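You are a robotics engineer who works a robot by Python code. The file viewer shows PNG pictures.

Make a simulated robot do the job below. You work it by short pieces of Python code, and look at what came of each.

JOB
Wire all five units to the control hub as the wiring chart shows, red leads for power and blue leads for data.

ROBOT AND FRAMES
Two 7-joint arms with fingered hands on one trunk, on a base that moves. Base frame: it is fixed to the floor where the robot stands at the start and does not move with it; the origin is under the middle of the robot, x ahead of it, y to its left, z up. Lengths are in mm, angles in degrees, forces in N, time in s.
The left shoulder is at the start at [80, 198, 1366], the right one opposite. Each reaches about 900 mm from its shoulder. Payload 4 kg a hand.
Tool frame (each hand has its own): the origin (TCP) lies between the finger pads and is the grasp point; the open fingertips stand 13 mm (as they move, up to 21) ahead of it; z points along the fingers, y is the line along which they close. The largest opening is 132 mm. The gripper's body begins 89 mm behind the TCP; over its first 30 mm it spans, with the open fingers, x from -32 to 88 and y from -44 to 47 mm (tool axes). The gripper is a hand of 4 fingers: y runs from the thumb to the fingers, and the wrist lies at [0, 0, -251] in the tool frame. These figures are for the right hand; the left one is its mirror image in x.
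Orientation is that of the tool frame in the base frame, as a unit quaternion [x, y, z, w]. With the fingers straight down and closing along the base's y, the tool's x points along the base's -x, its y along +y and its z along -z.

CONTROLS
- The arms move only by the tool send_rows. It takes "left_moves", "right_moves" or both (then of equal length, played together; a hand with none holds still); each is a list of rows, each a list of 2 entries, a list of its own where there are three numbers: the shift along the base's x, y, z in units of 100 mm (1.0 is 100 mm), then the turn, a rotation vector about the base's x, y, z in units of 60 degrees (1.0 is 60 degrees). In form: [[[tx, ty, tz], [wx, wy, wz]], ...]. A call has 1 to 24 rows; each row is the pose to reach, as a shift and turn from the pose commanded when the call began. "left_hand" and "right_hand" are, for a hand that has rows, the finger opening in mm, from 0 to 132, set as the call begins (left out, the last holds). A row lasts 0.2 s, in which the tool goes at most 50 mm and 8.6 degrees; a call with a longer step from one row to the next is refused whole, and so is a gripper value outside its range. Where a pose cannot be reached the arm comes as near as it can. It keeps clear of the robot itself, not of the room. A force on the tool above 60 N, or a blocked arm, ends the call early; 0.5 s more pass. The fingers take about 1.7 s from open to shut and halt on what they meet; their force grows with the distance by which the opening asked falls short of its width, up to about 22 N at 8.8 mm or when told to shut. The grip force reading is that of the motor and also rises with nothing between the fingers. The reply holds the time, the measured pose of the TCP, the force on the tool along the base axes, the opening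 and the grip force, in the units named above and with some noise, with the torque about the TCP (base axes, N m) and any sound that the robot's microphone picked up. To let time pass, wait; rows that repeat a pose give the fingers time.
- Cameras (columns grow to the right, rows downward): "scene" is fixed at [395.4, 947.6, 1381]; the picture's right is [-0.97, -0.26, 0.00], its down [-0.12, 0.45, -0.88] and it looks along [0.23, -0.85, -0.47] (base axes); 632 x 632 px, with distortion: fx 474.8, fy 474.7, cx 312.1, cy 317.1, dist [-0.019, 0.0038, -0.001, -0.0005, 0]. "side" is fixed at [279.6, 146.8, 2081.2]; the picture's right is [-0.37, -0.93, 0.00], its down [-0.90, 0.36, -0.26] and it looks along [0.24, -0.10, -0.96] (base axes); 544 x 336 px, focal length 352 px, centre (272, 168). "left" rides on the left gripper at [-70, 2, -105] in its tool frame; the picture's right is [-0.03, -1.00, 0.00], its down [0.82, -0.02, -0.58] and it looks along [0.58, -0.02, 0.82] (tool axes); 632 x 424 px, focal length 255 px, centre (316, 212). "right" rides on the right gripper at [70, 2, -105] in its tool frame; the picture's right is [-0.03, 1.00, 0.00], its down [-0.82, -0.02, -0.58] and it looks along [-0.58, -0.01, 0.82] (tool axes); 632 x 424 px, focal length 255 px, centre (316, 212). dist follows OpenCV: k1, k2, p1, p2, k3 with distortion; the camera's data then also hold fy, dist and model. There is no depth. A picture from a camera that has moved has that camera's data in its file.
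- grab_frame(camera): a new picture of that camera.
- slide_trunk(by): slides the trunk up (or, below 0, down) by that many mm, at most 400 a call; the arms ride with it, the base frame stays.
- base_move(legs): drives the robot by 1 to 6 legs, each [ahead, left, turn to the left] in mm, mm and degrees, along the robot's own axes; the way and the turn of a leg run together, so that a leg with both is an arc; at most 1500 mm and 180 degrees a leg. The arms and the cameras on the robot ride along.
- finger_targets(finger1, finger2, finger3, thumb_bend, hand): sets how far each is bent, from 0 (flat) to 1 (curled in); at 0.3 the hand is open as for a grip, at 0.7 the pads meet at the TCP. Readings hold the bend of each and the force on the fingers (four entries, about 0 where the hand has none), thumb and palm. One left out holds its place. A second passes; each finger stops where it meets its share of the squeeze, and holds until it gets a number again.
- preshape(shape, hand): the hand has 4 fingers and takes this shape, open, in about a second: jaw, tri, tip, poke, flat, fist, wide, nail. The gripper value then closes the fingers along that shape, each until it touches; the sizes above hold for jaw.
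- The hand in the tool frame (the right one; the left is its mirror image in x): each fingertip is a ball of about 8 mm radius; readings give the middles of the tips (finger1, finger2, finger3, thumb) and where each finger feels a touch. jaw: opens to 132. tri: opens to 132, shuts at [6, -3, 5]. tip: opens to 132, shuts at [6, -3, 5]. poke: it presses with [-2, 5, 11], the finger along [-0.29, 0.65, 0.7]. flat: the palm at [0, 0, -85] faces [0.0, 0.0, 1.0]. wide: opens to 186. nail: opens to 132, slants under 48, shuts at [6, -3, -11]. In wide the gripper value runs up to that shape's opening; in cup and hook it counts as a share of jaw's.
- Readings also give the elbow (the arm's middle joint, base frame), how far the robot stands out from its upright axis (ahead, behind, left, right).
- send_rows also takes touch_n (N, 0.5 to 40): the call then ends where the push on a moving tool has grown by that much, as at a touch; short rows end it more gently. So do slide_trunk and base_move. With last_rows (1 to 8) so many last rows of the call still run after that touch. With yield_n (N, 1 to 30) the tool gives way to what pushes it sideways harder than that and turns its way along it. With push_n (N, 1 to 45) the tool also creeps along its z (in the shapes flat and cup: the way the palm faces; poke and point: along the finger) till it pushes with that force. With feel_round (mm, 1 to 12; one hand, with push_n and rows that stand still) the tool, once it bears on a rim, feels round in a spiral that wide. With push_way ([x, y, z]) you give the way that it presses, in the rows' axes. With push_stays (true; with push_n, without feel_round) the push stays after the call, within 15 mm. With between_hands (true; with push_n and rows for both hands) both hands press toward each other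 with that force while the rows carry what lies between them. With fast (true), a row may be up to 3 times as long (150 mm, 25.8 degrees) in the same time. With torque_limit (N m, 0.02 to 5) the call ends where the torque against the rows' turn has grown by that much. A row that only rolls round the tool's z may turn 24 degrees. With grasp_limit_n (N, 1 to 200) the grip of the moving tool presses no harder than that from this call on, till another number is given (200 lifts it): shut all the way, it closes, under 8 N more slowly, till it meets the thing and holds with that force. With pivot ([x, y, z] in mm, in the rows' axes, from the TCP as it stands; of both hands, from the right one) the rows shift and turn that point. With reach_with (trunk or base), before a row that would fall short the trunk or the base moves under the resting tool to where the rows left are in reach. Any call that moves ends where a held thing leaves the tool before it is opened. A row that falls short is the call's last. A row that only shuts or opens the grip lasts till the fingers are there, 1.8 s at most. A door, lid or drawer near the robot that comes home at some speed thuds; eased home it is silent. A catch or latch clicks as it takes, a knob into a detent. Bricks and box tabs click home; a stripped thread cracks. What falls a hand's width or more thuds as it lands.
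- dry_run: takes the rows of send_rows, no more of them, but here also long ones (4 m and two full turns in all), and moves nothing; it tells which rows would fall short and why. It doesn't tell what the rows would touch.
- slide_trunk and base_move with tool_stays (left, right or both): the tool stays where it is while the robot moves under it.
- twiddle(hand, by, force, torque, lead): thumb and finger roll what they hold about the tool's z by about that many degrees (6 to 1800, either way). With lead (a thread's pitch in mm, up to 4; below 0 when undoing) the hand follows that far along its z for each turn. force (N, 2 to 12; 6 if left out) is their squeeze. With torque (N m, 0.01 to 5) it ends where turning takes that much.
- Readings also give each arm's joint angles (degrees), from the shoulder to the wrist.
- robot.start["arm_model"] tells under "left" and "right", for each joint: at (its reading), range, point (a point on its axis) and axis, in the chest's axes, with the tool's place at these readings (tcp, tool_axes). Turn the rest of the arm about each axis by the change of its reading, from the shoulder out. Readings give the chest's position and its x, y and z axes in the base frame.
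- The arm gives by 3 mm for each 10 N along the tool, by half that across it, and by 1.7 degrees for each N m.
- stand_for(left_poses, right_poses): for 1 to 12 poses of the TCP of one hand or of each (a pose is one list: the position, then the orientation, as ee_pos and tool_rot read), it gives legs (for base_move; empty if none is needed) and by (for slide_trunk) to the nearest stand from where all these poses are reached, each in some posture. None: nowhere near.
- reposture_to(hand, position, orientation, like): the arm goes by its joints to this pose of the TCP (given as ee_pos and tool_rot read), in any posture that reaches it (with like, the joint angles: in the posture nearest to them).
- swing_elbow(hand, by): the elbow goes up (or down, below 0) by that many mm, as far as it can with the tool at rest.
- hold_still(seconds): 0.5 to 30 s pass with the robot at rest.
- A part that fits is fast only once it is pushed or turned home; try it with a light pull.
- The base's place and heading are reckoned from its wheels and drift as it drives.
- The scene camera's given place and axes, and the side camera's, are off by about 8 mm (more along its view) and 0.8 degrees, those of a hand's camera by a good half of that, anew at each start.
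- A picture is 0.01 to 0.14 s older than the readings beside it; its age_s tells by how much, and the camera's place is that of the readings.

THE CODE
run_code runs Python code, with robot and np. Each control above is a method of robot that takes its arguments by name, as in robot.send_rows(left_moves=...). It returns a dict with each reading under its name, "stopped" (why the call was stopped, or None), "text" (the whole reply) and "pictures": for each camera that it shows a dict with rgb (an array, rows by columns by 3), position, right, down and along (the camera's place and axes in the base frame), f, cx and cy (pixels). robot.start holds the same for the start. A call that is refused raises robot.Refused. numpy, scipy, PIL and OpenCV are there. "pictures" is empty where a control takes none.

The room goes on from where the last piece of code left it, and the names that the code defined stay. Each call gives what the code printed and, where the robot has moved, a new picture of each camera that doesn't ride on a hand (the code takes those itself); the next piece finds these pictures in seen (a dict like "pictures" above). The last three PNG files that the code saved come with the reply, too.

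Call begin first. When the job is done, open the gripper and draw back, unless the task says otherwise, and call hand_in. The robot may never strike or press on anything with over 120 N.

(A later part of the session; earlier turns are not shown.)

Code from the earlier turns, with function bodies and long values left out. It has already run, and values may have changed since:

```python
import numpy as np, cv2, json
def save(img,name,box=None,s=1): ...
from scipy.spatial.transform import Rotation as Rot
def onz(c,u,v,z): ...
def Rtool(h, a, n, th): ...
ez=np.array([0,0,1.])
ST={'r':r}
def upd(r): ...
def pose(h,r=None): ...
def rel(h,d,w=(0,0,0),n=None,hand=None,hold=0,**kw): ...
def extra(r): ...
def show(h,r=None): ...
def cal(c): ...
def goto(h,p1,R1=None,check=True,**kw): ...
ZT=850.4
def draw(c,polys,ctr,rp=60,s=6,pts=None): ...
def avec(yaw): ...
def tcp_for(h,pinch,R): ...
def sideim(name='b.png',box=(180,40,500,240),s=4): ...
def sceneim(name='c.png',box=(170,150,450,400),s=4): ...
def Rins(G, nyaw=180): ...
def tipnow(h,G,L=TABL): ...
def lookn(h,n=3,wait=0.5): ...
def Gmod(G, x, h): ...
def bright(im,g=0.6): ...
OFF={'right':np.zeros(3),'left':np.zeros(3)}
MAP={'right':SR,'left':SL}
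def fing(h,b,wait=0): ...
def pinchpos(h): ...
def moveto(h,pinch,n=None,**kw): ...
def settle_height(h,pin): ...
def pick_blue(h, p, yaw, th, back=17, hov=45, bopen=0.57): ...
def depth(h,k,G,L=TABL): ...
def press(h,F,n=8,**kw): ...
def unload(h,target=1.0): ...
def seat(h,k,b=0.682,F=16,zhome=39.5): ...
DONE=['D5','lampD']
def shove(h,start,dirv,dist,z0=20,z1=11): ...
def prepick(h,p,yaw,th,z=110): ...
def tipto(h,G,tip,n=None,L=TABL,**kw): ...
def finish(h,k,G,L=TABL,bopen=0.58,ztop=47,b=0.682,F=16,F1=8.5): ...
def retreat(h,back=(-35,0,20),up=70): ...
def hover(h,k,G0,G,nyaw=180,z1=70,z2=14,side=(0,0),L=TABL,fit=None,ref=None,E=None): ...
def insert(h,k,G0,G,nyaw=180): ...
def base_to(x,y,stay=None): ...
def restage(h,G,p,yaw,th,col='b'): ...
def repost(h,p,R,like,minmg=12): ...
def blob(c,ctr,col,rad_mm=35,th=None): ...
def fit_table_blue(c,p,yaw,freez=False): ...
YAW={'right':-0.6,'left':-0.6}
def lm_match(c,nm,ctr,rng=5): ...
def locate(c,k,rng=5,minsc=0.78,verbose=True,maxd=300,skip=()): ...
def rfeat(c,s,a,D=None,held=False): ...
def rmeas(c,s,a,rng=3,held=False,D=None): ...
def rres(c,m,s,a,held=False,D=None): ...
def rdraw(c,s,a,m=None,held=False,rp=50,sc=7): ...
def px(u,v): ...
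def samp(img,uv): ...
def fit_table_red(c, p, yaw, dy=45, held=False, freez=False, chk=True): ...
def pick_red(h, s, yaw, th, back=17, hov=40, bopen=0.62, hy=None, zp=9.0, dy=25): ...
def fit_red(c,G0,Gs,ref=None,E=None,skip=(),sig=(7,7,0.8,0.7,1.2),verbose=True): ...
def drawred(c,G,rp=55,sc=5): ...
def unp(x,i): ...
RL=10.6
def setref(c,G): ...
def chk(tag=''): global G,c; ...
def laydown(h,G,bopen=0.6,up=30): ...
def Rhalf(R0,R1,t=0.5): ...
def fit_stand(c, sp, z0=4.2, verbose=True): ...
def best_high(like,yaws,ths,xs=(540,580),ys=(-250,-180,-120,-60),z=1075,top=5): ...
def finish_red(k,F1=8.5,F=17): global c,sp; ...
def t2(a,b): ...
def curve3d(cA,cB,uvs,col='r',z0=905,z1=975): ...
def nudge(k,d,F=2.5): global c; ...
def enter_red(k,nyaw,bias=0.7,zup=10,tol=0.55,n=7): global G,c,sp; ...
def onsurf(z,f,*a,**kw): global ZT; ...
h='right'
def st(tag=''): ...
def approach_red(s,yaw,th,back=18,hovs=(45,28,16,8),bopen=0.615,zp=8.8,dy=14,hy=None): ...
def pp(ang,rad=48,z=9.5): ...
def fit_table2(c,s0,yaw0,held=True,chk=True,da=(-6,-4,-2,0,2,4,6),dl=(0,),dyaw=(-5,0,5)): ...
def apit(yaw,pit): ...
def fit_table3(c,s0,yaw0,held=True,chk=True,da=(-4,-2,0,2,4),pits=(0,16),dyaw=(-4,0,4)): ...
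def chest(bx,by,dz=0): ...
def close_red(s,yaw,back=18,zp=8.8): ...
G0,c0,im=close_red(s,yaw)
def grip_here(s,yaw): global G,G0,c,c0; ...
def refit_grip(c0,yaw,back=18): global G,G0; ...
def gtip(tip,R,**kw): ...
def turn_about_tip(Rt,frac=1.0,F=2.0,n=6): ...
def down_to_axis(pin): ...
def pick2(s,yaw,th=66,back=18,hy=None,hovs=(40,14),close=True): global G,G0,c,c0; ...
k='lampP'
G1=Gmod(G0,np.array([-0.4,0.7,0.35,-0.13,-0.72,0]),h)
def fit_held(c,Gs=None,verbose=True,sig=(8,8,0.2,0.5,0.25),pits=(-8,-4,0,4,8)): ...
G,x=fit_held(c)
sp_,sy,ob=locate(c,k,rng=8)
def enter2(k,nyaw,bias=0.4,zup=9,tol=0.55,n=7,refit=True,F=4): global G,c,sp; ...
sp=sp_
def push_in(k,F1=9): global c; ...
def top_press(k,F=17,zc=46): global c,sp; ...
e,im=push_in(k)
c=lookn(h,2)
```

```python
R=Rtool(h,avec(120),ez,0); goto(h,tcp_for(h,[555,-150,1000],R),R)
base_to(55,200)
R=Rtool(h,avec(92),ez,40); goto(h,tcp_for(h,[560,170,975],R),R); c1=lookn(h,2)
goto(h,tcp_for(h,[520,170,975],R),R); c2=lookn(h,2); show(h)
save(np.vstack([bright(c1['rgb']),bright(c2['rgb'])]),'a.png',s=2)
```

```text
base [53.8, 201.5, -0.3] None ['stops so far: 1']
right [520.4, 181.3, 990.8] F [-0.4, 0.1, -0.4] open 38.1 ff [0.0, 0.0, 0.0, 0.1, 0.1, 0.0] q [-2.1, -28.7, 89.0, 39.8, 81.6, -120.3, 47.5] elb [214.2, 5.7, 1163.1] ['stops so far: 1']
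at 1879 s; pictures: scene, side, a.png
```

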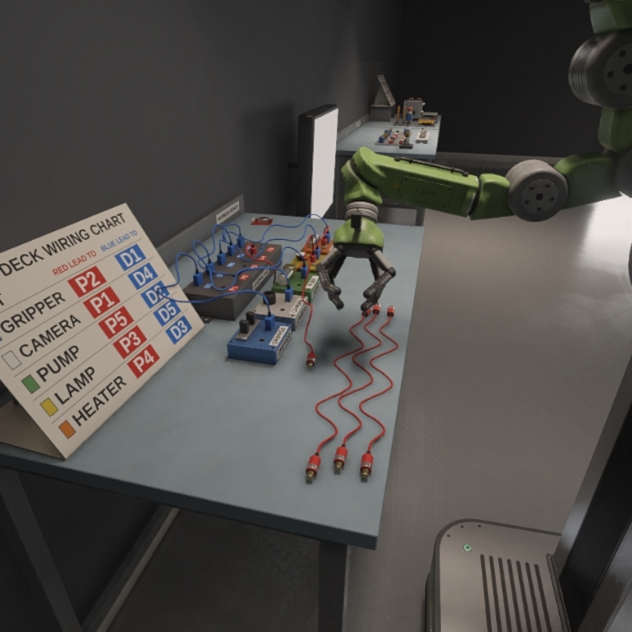

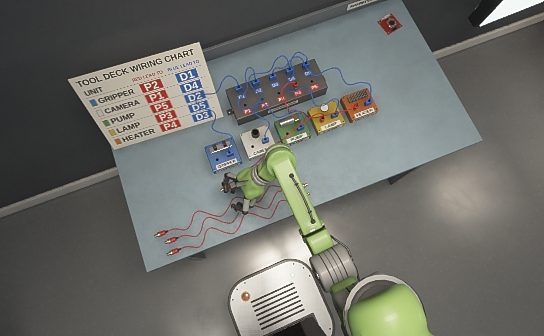

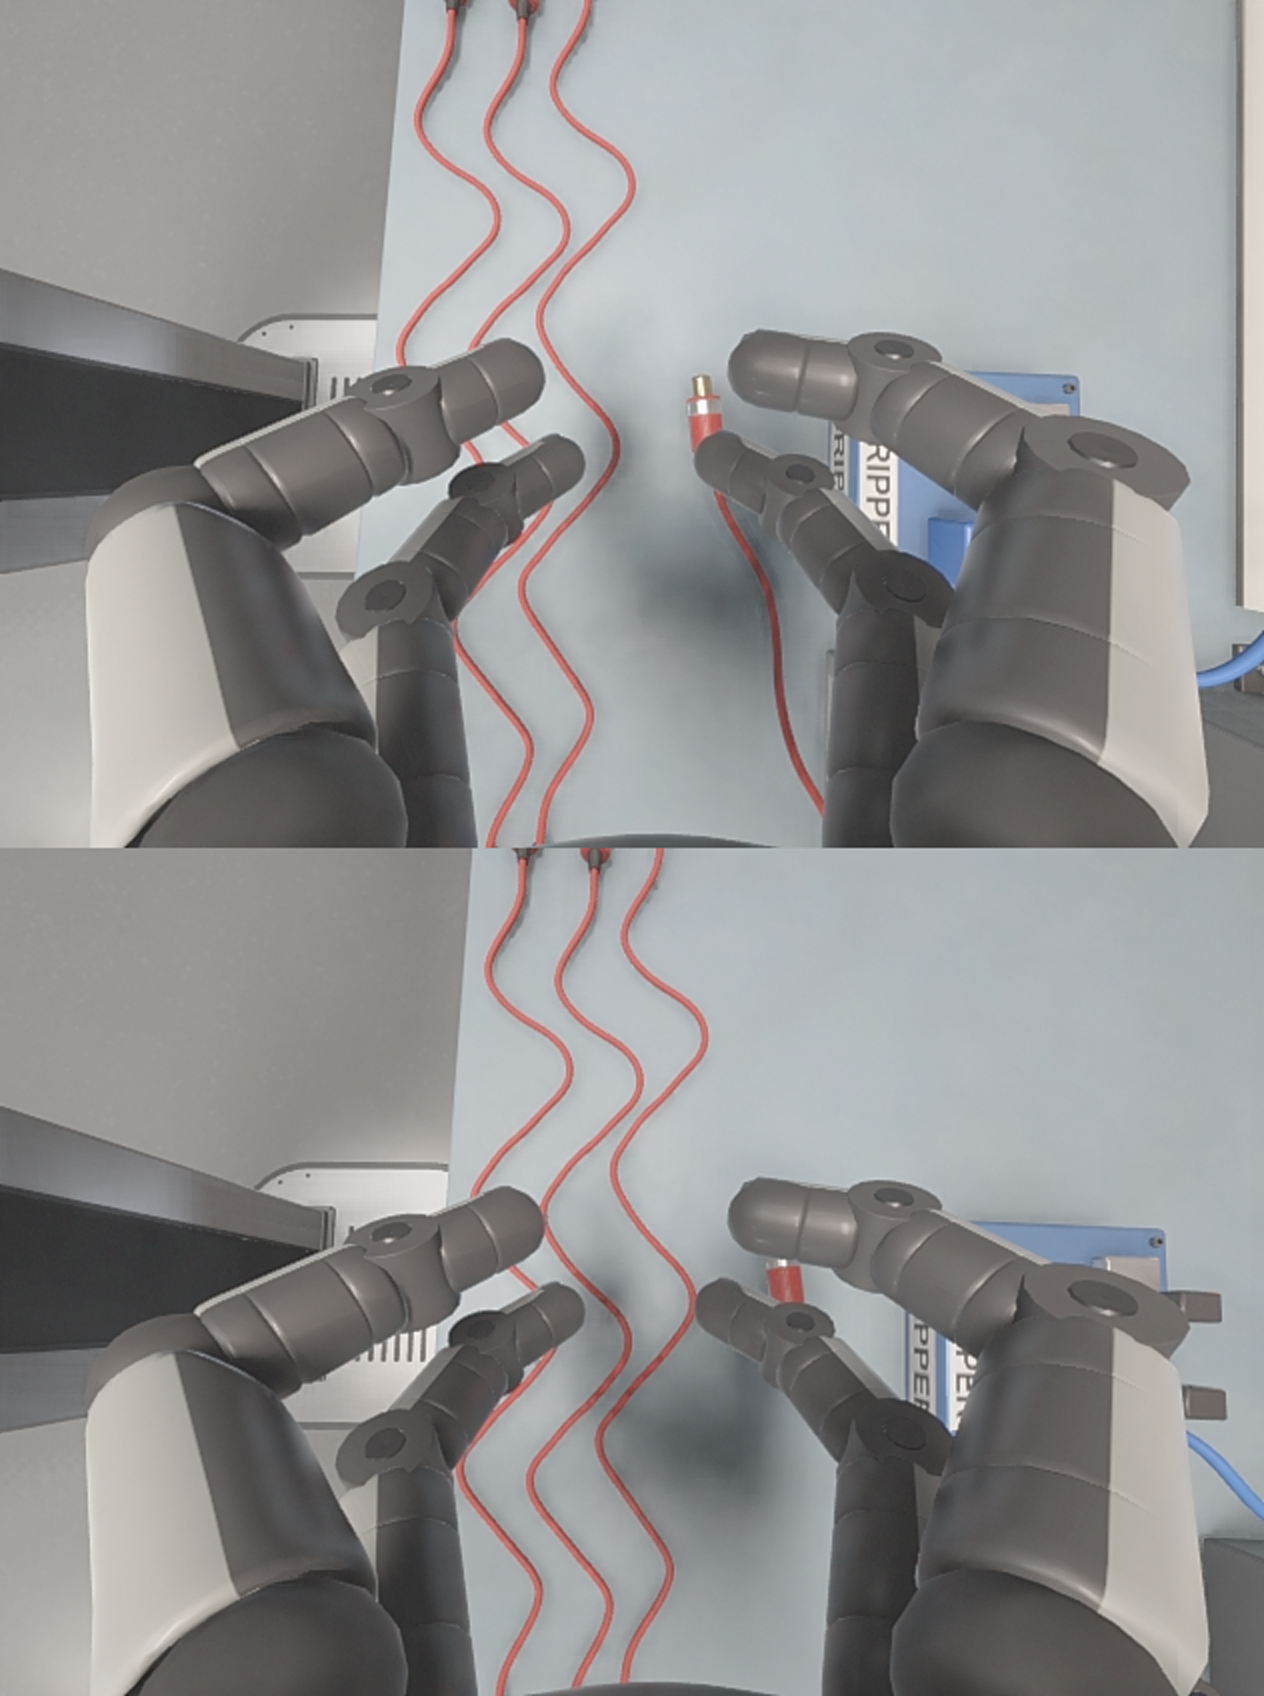

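```python
print(onz(c1,704/2,398/2,ZT+8), 'grip front bottom',onz(c1,829/2,430/2,ZT), onz(c2,908/2,(1380-848)/2,ZT))
goto(h,tcp_for(h,[595,175,960],R),R); c2=lookn(h,2)
s,yaw,im=fit_table_red(c2,onz(c1,707/2,430/2,ZT+8),97,dy=20,held=True,chk=False); s,yaw,pit,im=fit_table3(c2,s,yaw,pits=(-10,0,17),chk=False)
print(curve3d(c1,c2,[(364,257),(373,275),(383,297),(388,320),(389,345),(395,372),(405,395)],z0=850,z1=930).round(1))
sp_,sy,ob=locate(c2,'gripP',rng=10); print(sp_)
save(bright(c2['rgb']),'a.png',s=2); save(im,'b.png')
```

```text
[592.19 201.04 858.4 ] grip front bottom [657.14 185.86 850.4 ] [658.42 137.26 850.4 ]
red [591.3  201.46 858.4 ] yaw 95.9 med 0.27 bad 2
red [591.3 201.5 858.4] yaw 95.9 pitch 0 score 0.28 bad 2
[[602.2 143.9 862.9   0.5]
 [612.7 126.1 858.5   0.4]
 [623.2 104.6 856.1   0.4]
 [623.3  87.  868.9   0.4]
 [618.   75.  893.6   0.4]
 [619.1  59.7 905.    0.4]
 [627.6  42.  903.4   0.5]]
sock gripP off [ -4.83 -16.47  -0.07  -1.95]  res None
[678.62 184.93 886.09]
at 1880 s; pictures: scene, side, a.png, b.png
```

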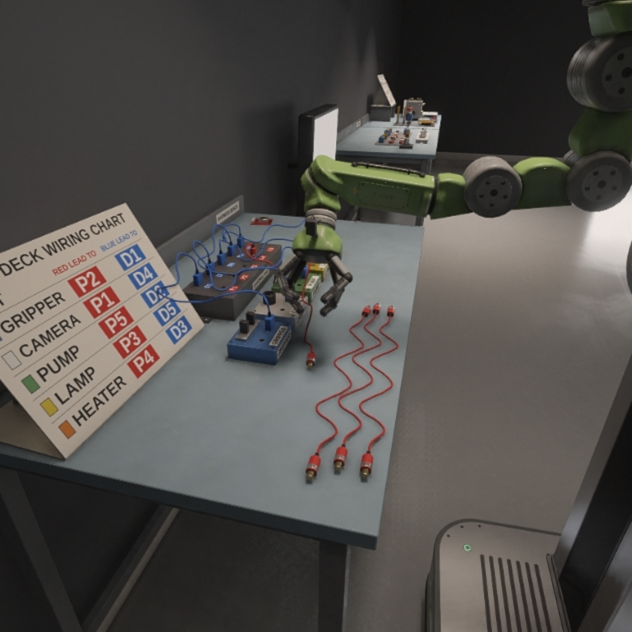

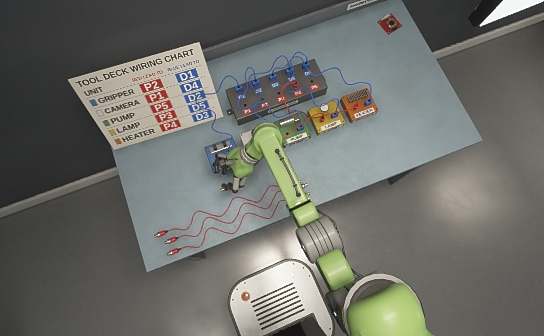

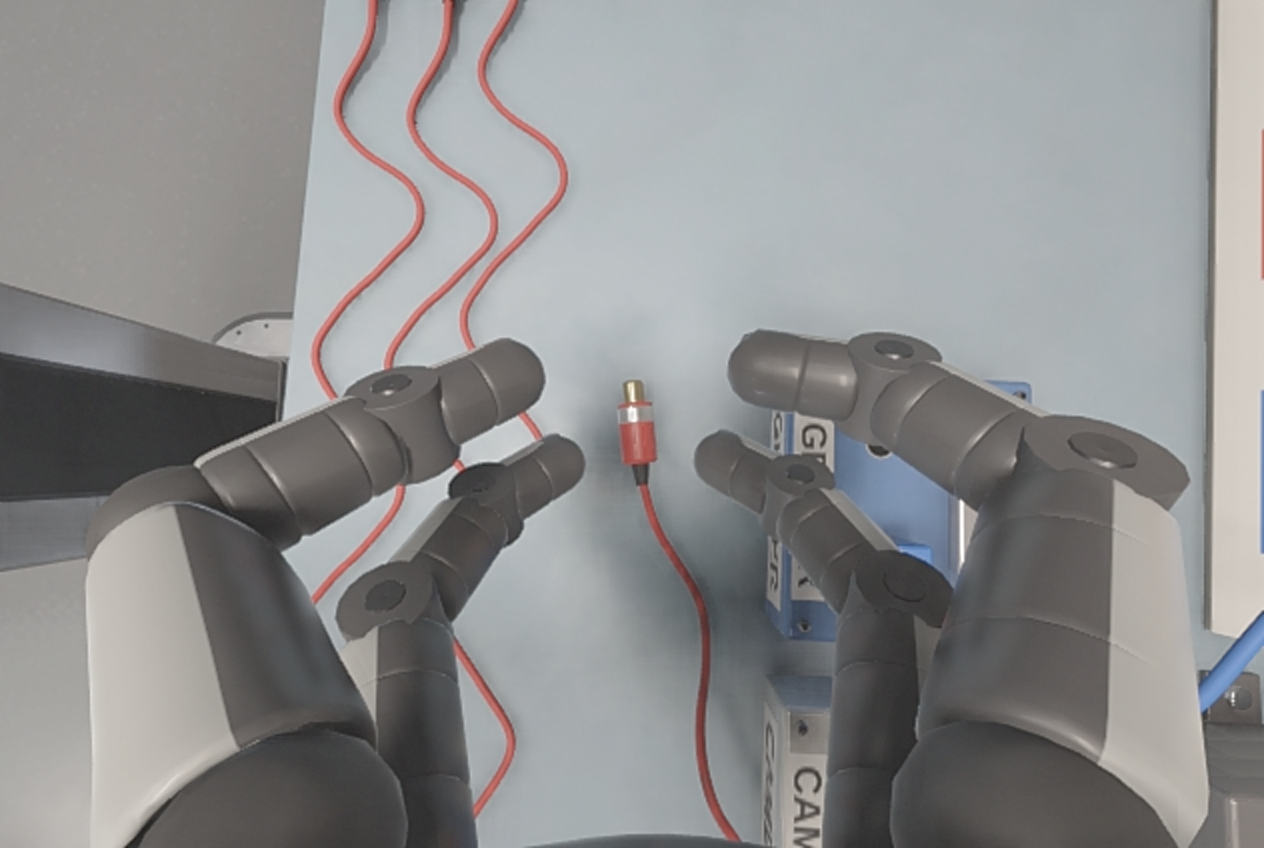

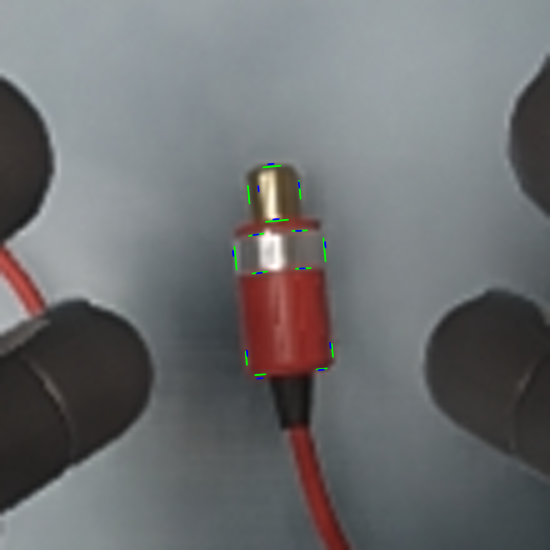

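```python
def light_pinch(s,yaw,th,hy,back=18,hovs=(40,14),z=9.6,b=0.70):
    global c
    fing(h,0.62); ims=[]
    for i,hv in enumerate(hovs):
        a=avec(yaw); R=Rtool(h,avec(hy),ez,th); pin=np.r_[s[:2],ZT+z]-back*a
        r=goto(h,tcp_for(h,pin+[0,0,hv],R),R,step=20 if i==0 else 10,touch_n=2 if i else None) if i else goto(h,tcp_for(h,pin+[0,0,hv],R),R,step=20)
        c=lookn(h,2); s,yaw,pit,im=fit_table3(c,s,yaw,pits=(0,17),da=(-3,0,3),dyaw=(-3,3),chk=False); ims.append(im)
        if np.linalg.norm((s-back*avec(yaw)-pin)[:2])>8: save(np.hstack(ims),'a.png'); raise RuntimeError('plug moved')
    pin=s-back*apit(yaw,pit); pin[2]=max(pin[2],ZT+z); settle_height(h,pin)
    c=lookn(h,2); s,yaw,pit,im=fit_table3(c,s,yaw,pits=(0,17),da=(-3,0,3),dyaw=(-3,3),chk=False); ims.append(im); e=pinchpos(h)-(s-back*avec(yaw)); print('err',e); save(np.hstack(ims),'a.png')
    assert np.linalg.norm(e[:2])<4
    for b_ in (0.655,b): r=fing(h,b_)
    r=upd(robot.hold_still(seconds=0.5)); print(r[h+'_finger forces'],r[h+'_fingertips'][1:3]); return s,yaw
s,yaw=light_pinch(s,yaw,60,82)
c=lookn(h,1); save(bright(c['rgb']),'b.png',s=1.5)
```

```text
red [592.1 200.8 858.4] yaw 95.7 pitch 0 score 0.22 bad 0
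red [592.2 201.  858.4] yaw 95.7 pitch 0 score 0.23 bad 1
pinch height 9.3 ff [0.0, 0.0] off xy [0.24 0.25]
red [592.7 201.9 858.4] yaw 95.9 pitch 0 score 0.25 bad 0
err [-0.31 -0.66  1.32]
[0.1, 4.7, 5.4, 0.0, 0.1, 0.0] [[-17.7, 13.7, 8.5], [-17.8, -15.3, 7.9]]
at 1891 s; pictures: scene, side, a.png, b.png
```

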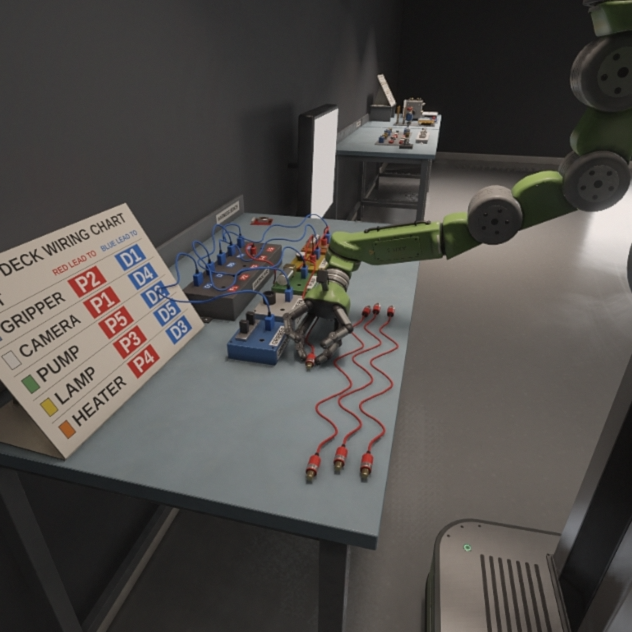

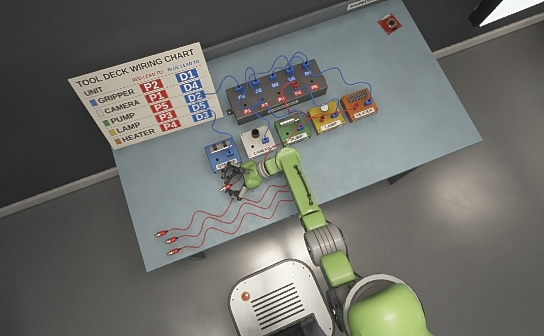

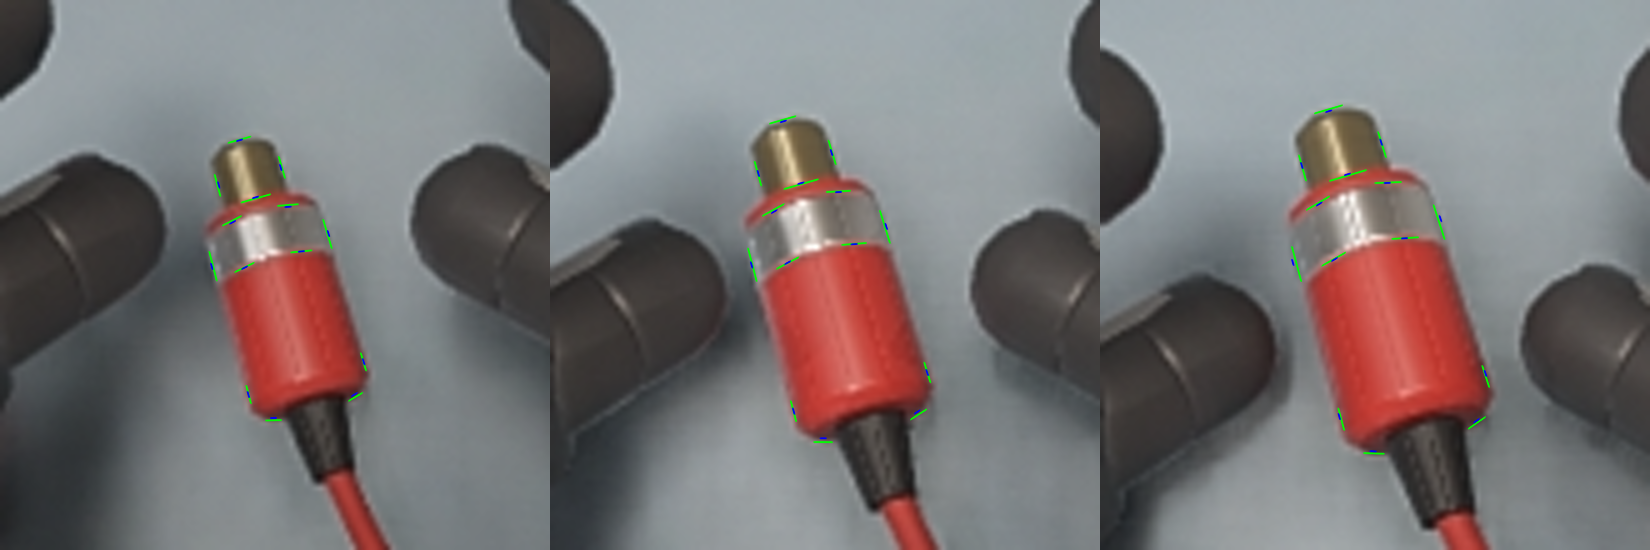

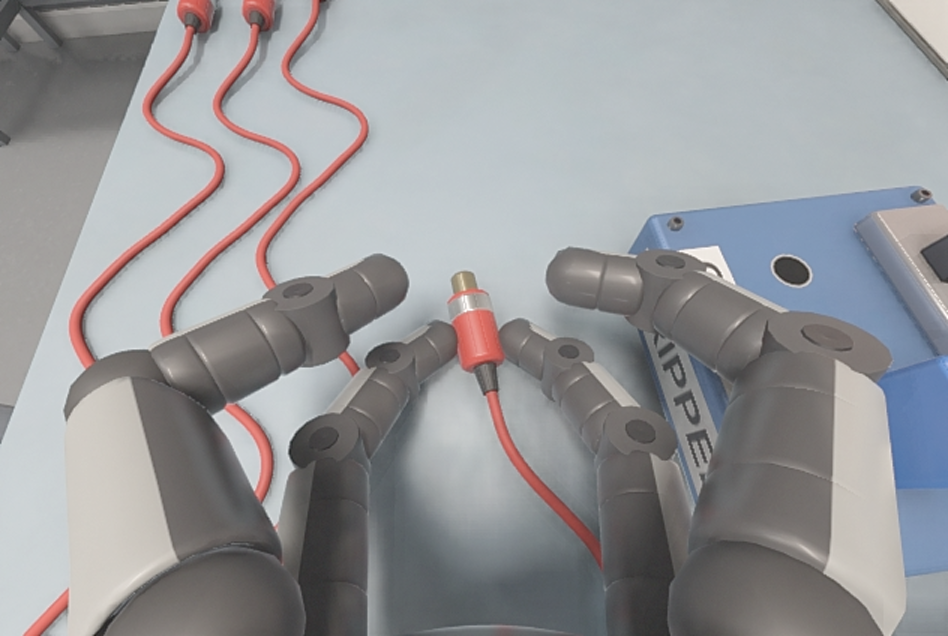

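```python
R=Rtool(h,avec(76),ez,60); goto(h,tcp_for(h,[582,170,ZT+10],R),R,step=6,astep=3); st()
fing(h,0.66); fing(h,0.62,0.5); c=lookn(h,2); s,yaw,pit,im=fit_table3(c,pinchpos(h)+20*avec(90),90,pits=(0,17),da=(-4,-2,0,2,4),dyaw=(-4,0,4))
R=Rtool(h,avec(min(yaw,90)),ez,66); goto(h,tcp_for(h,np.r_[(s-18*avec(yaw))[:2],ZT+13],R),R,step=6,astep=3)
c=lookn(h,2); s,yaw,pit,im2=fit_table3(c,s,yaw,pits=(0,17),da=(-4,-2,0,2,4),dyaw=(-4,0,4)); save(np.hstack([im,im2]),'b.png'); save(bright(c['rgb']),'a.png',s=1.5); show(h)
```

```text
[583. 175. 880.] ff [0.1, 4.5, 4.6, 0.0] F None None
red [582.7 192.7 858.4] yaw 89.7 pitch 0 score 0.15 bad 0
red [582.4 191.4 858.4] yaw 89.2 pitch 0 score 0.22 bad 2
right [583.0, 176.0, 879.4] F [0.2, -0.2, -0.2] open 38.6 ff [0.1, 0.0, 0.0, 0.0, 0.0, 0.0] q [7.3, 6.9, 44.7, 19.2, 99.6, -107.1, 14.0] elb [306.4, -17.9, 1113.6] ['stops so far: 1']
at 1898 s; pictures: scene, side, b.png, a.png
```

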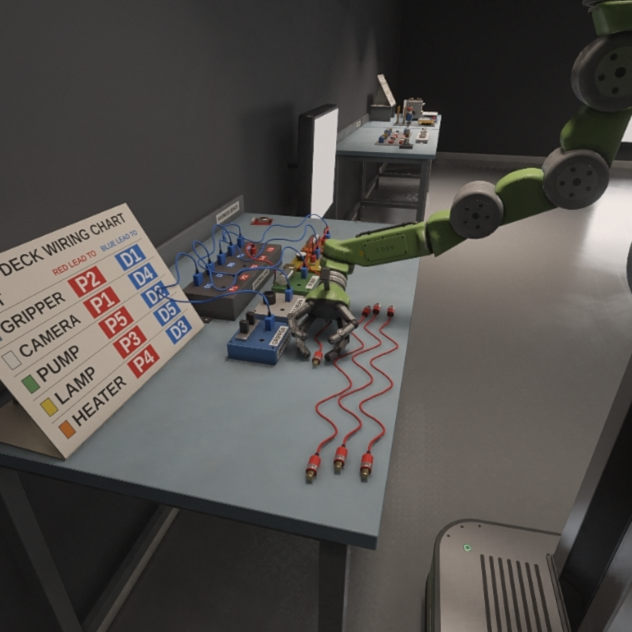

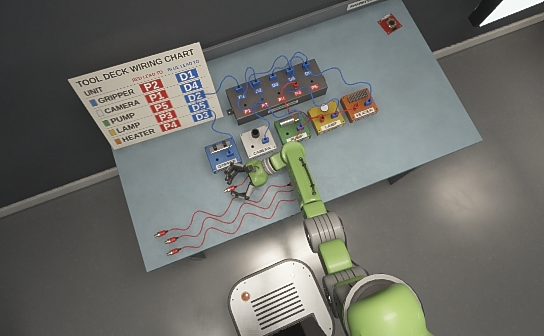

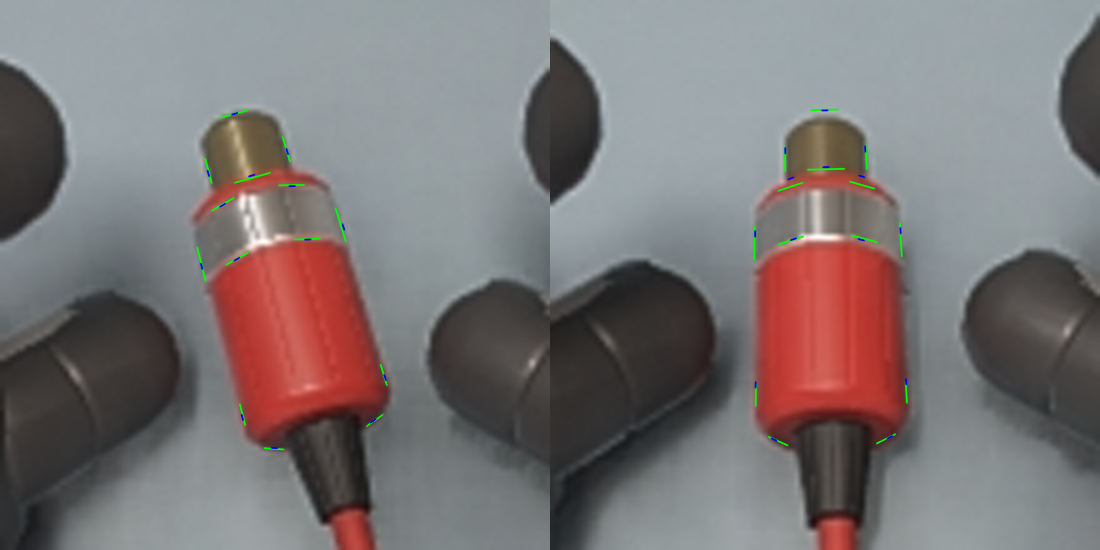

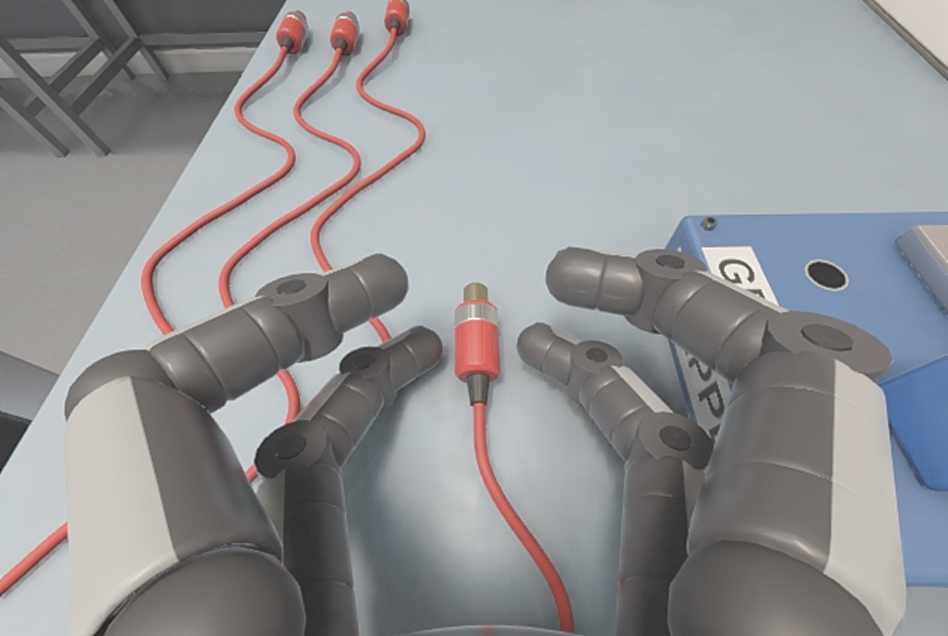

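```python
def close2(s,yaw,back=18):
    global G,G0,G1,c,c0
    down_to_axis(s-back*avec(yaw))
    c=lookn(h,2); s,yaw,pit,im0=fit_table3(c,s,yaw,pits=(0,),da=(-2,0,2),dyaw=(-2,2)); e=pinchpos(h)-(s-back*avec(yaw)); print('err',e)
    assert np.linalg.norm(e[:2])<3
    for b in (0.655,0.85): r=fing(h,b)
    c0=c=lookn(h,2); r=ST['r']; print('grip',r[h+'_finger forces'][1:3],r[h+'_fingertips'][1:3],r[h+'_mean force'])
    im=refit_grip(c0,yaw,back)
    rel(h,[0,0,12],n=3); i1=chk(); rel(h,[0,0,20],n=3); i2=chk(); G1=G
    save(np.hstack([cv2.resize(im0,(400,400)),cv2.resize(im,(400,400)),i1,i2]),'a.png')
close2(s,yaw,18.5)
```

```text
pinch height 8.9 ff [0.0, 0.1] off [-0.46  0.35]
red [582.8 191.2 858.4] yaw 89.3 pitch 0 score 0.31 bad 2
err [-0.99  0.5   0.91]
grip [6.8, 6.9] [[-18.2, 14.4, 3.8], [-18.3, -14.3, 3.6]] [-0.42, 0.16, 0.15]
red [582.2 190.4 858.4] yaw 90.0 pitch 0 score 0.35 bad 4
pinch in plug frame [-18.44   0.5    1.2 ]
held: pitch,yaw,ax,lat,nrm [-0.9   0.22  0.15 -0.08 -0.23] res [-0.2 -0.2 -2.  -0.  -0.2  0.1 -0.  -1.   0.   0.1  0.4 -0.  -0.1  0.1]
     [581. 173. 873.] [[-18.2, 14.4, 3.8], [-18.3, -14.3, 3.6]] [6.9, 6.8] [-0.21, 0.25, -0.43]
held: pitch,yaw,ax,lat,nrm [-0.65 -0.12  0.49  0.03 -0.71] res [-0.1 -0.2 -1.1 -0.  -0.1  0.3  0.  -0.9  0.1  0.2  0.1  0.  -0.1 -0.2]
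     [581. 174. 890.] [[-18.2, 14.4, 3.8], [-18.3, -14.3, 3.6]] [6.9, 7.0] [0.12, -0.38, -0.29]
at 1908 s; pictures: scene, side, a.png
```

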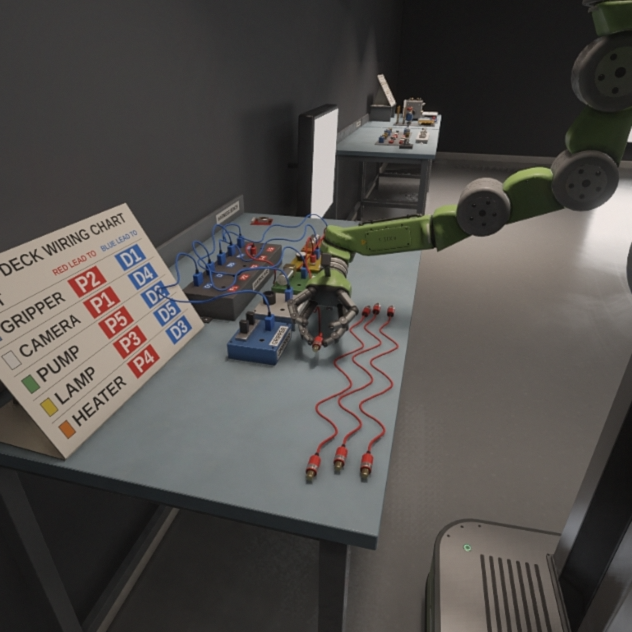

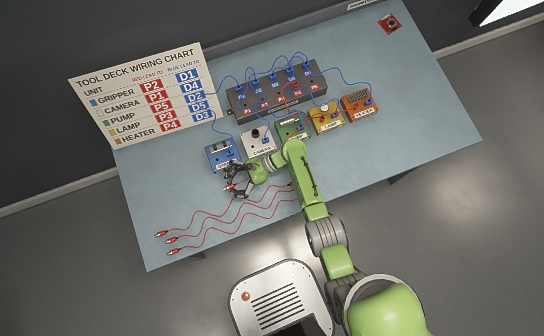

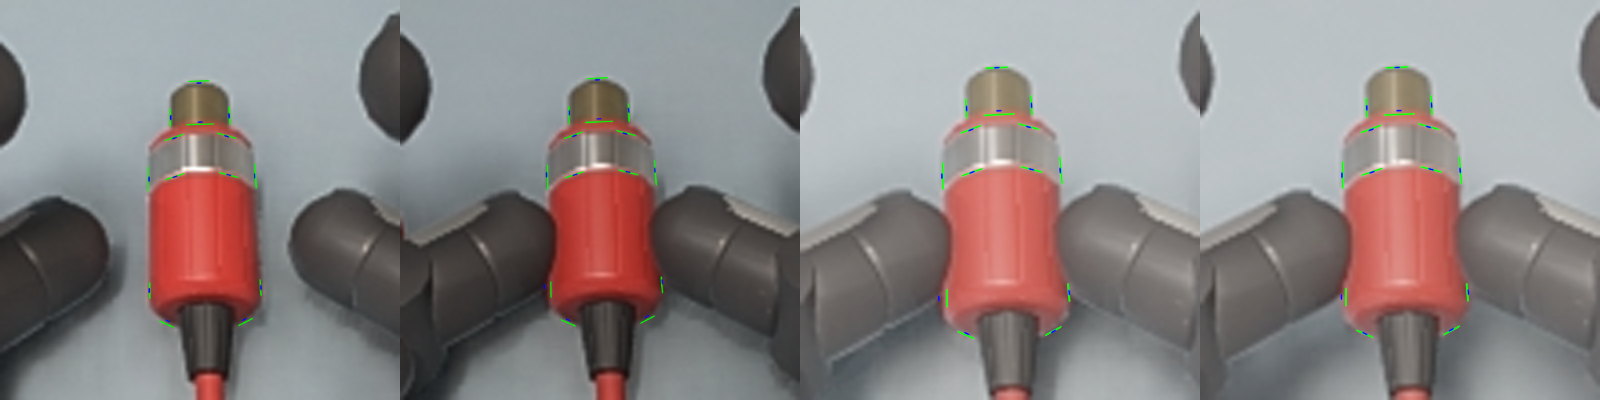

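```python
k='P3'; Rn=Rins(G,170); R0=pose(h)[1]; dR=Rot.from_matrix(Rn@R0.T).as_rotvec(); print(np.degrees(dR)); Rm=Rot.from_rotvec(dR*0.5).as_matrix()@R0
gtip([585,140,980],Rm,step=15,astep=5)
gtip([610,60,1080],Rn,step=15,astep=5,touch_n=3); c=lookn(h,2); G,x=fit_held(c); show(h)
save(bright(c['rgb']),'a.png',s=1.5); sceneim('c.png',(200,110,420,390),3.5); sideim('b.png',(200,70,400,220),6)
```

```text
[-73.26 -61.39  62.18]
tip [585.4 138.3 982.8] ff [0.0, 6.9, 6.9, 0.1] F [1.1, -0.6, 0.1] None
tip [ 610.2   61.9 1080.4] ff [0.0, 6.9, 6.9, 0.0] F [-0.8, -0.4, -0.1] None
held [ 4.54 -0.3  -0.17  0.16  0.11] score 0.34 [1.3 0.3 0.2 0.1 0.6 0.1 0.1 0.5 0.2 0.7 0.1 0.1 0.6 0.3]
right [590.3, 65.0, 1105.9] F [-0.9, -0.1, -0.2] open 38.6 ff [0.1, 6.9, 6.9, 0.1, 0.0, 0.0] q [-11.6, -14.8, 78.0, 71.4, 51.8, -147.6, -12.6] elb [255.6, 26.8, 1146.4] ['stops so far: 1']
at 1916 s; pictures: scene, side, a.png, c.png, b.png
```

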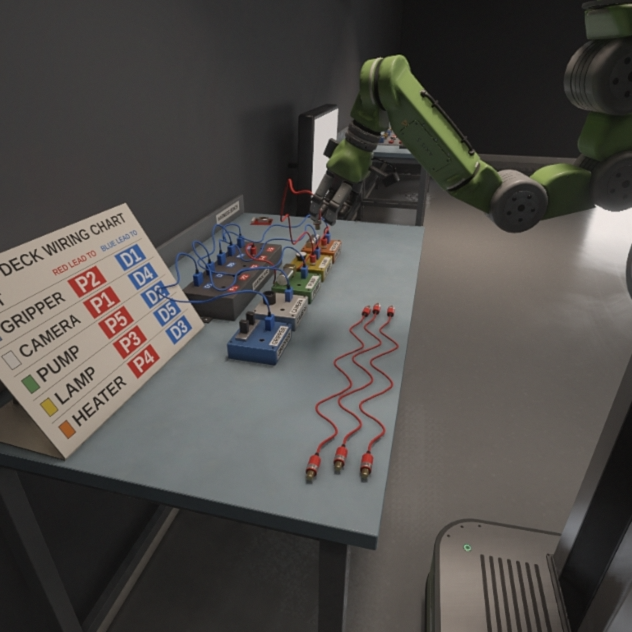

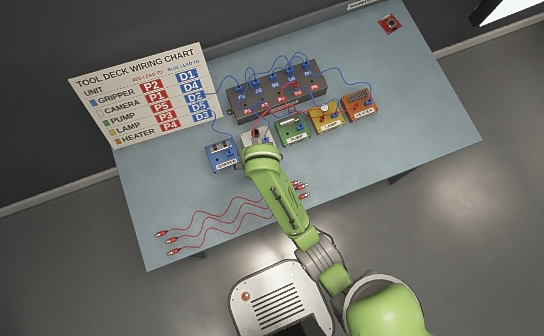

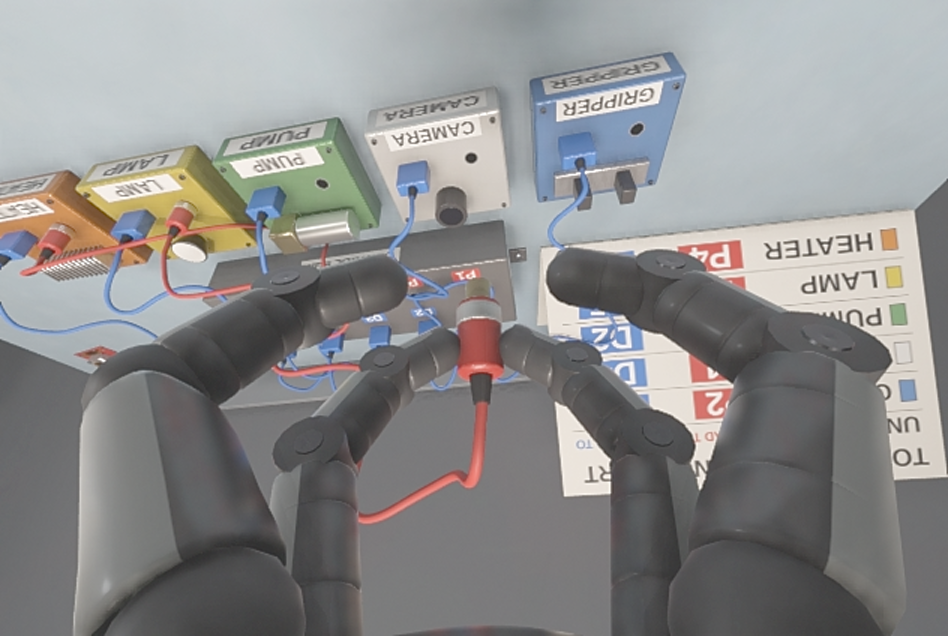

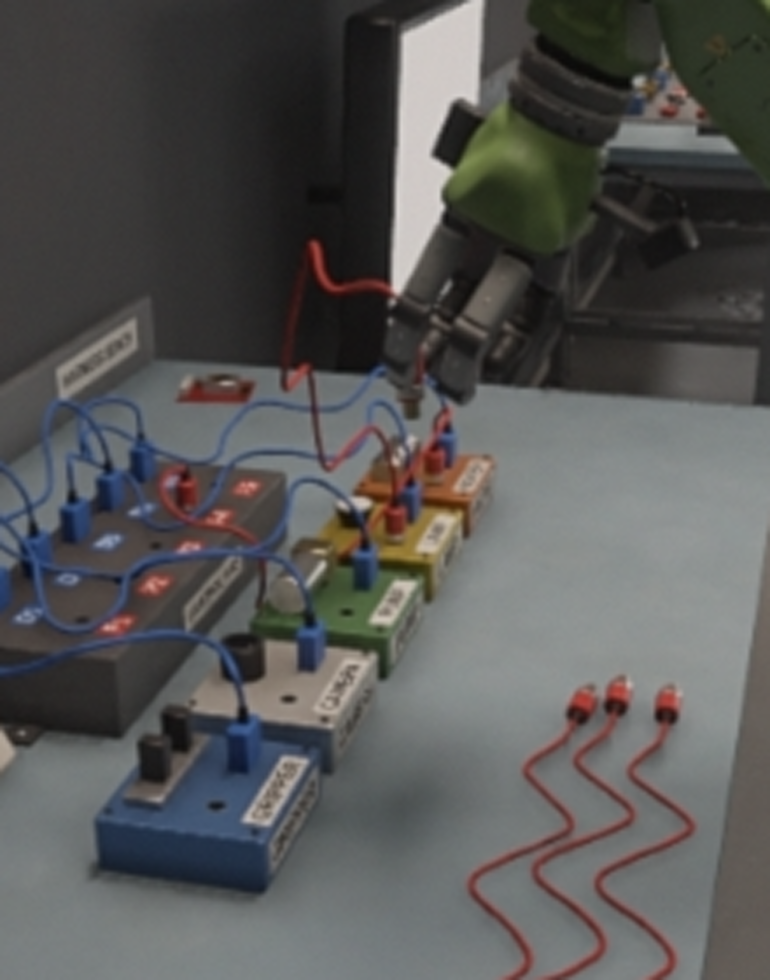

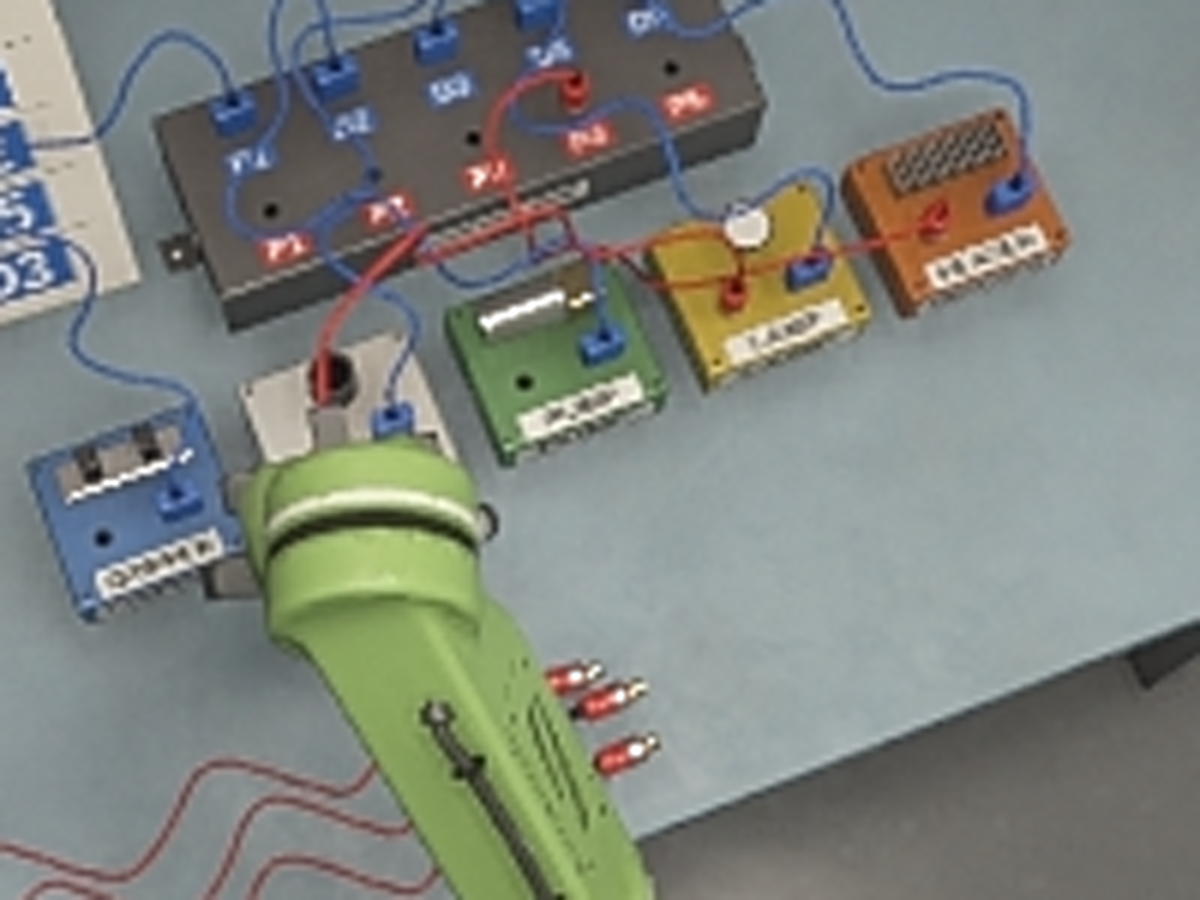

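```python
base_to(115,75); c=lookn(h,1); sceneim('b.png',(180,110,400,350),3.5)
base_to(180,-30,stay=None); print(tipnow(h,G,RL),ST['r'][h+'_finger forces'])
gtip([790,-120,1040],Rn,step=15,touch_n=3); c=lookn(h,2); G,x=fit_held(c); show(h)
save(bright(c['rgb']),'a.png',s=1.5); sceneim('c.png',(180,110,400,350),3.5)
```

```text
base [112.6, 73.8, -0.1] None ['stops so far: 1']
base [179.1, -26.3, -0.3] None ['stops so far: 1']
[ 734.47 -168.37 1077.72] [0.0, 6.8, 6.8, 0.0, 0.0, 0.1]
tip [ 789.8 -120.4 1041.6] ff [0.0, 6.9, 7.0, 0.0] F [-0.5, 0.0, 0.5] None
held [ 6.77 -0.43 -0.08  0.12  0.2 ] score 0.33 [0.6 0.3 0.2 0.2 0.2 0.2 0.  0.4 0.2 0.4 0.6 0.1 0.5 0.6]
right [772.6, -117.4, 1066.7] F [-0.2, 0.1, -0.1] open 38.6 ff [0.0, 6.9, 6.9, 0.0, 0.0, 0.0] q [-16.6, 0.2, 63.1, 64.0, 39.8, -134.5, -17.6] elb [418.7, -176.6, 1141.1] ['stops so far: 1']
at 1926 s; pictures: scene, side, b.png, a.png, c.png
```

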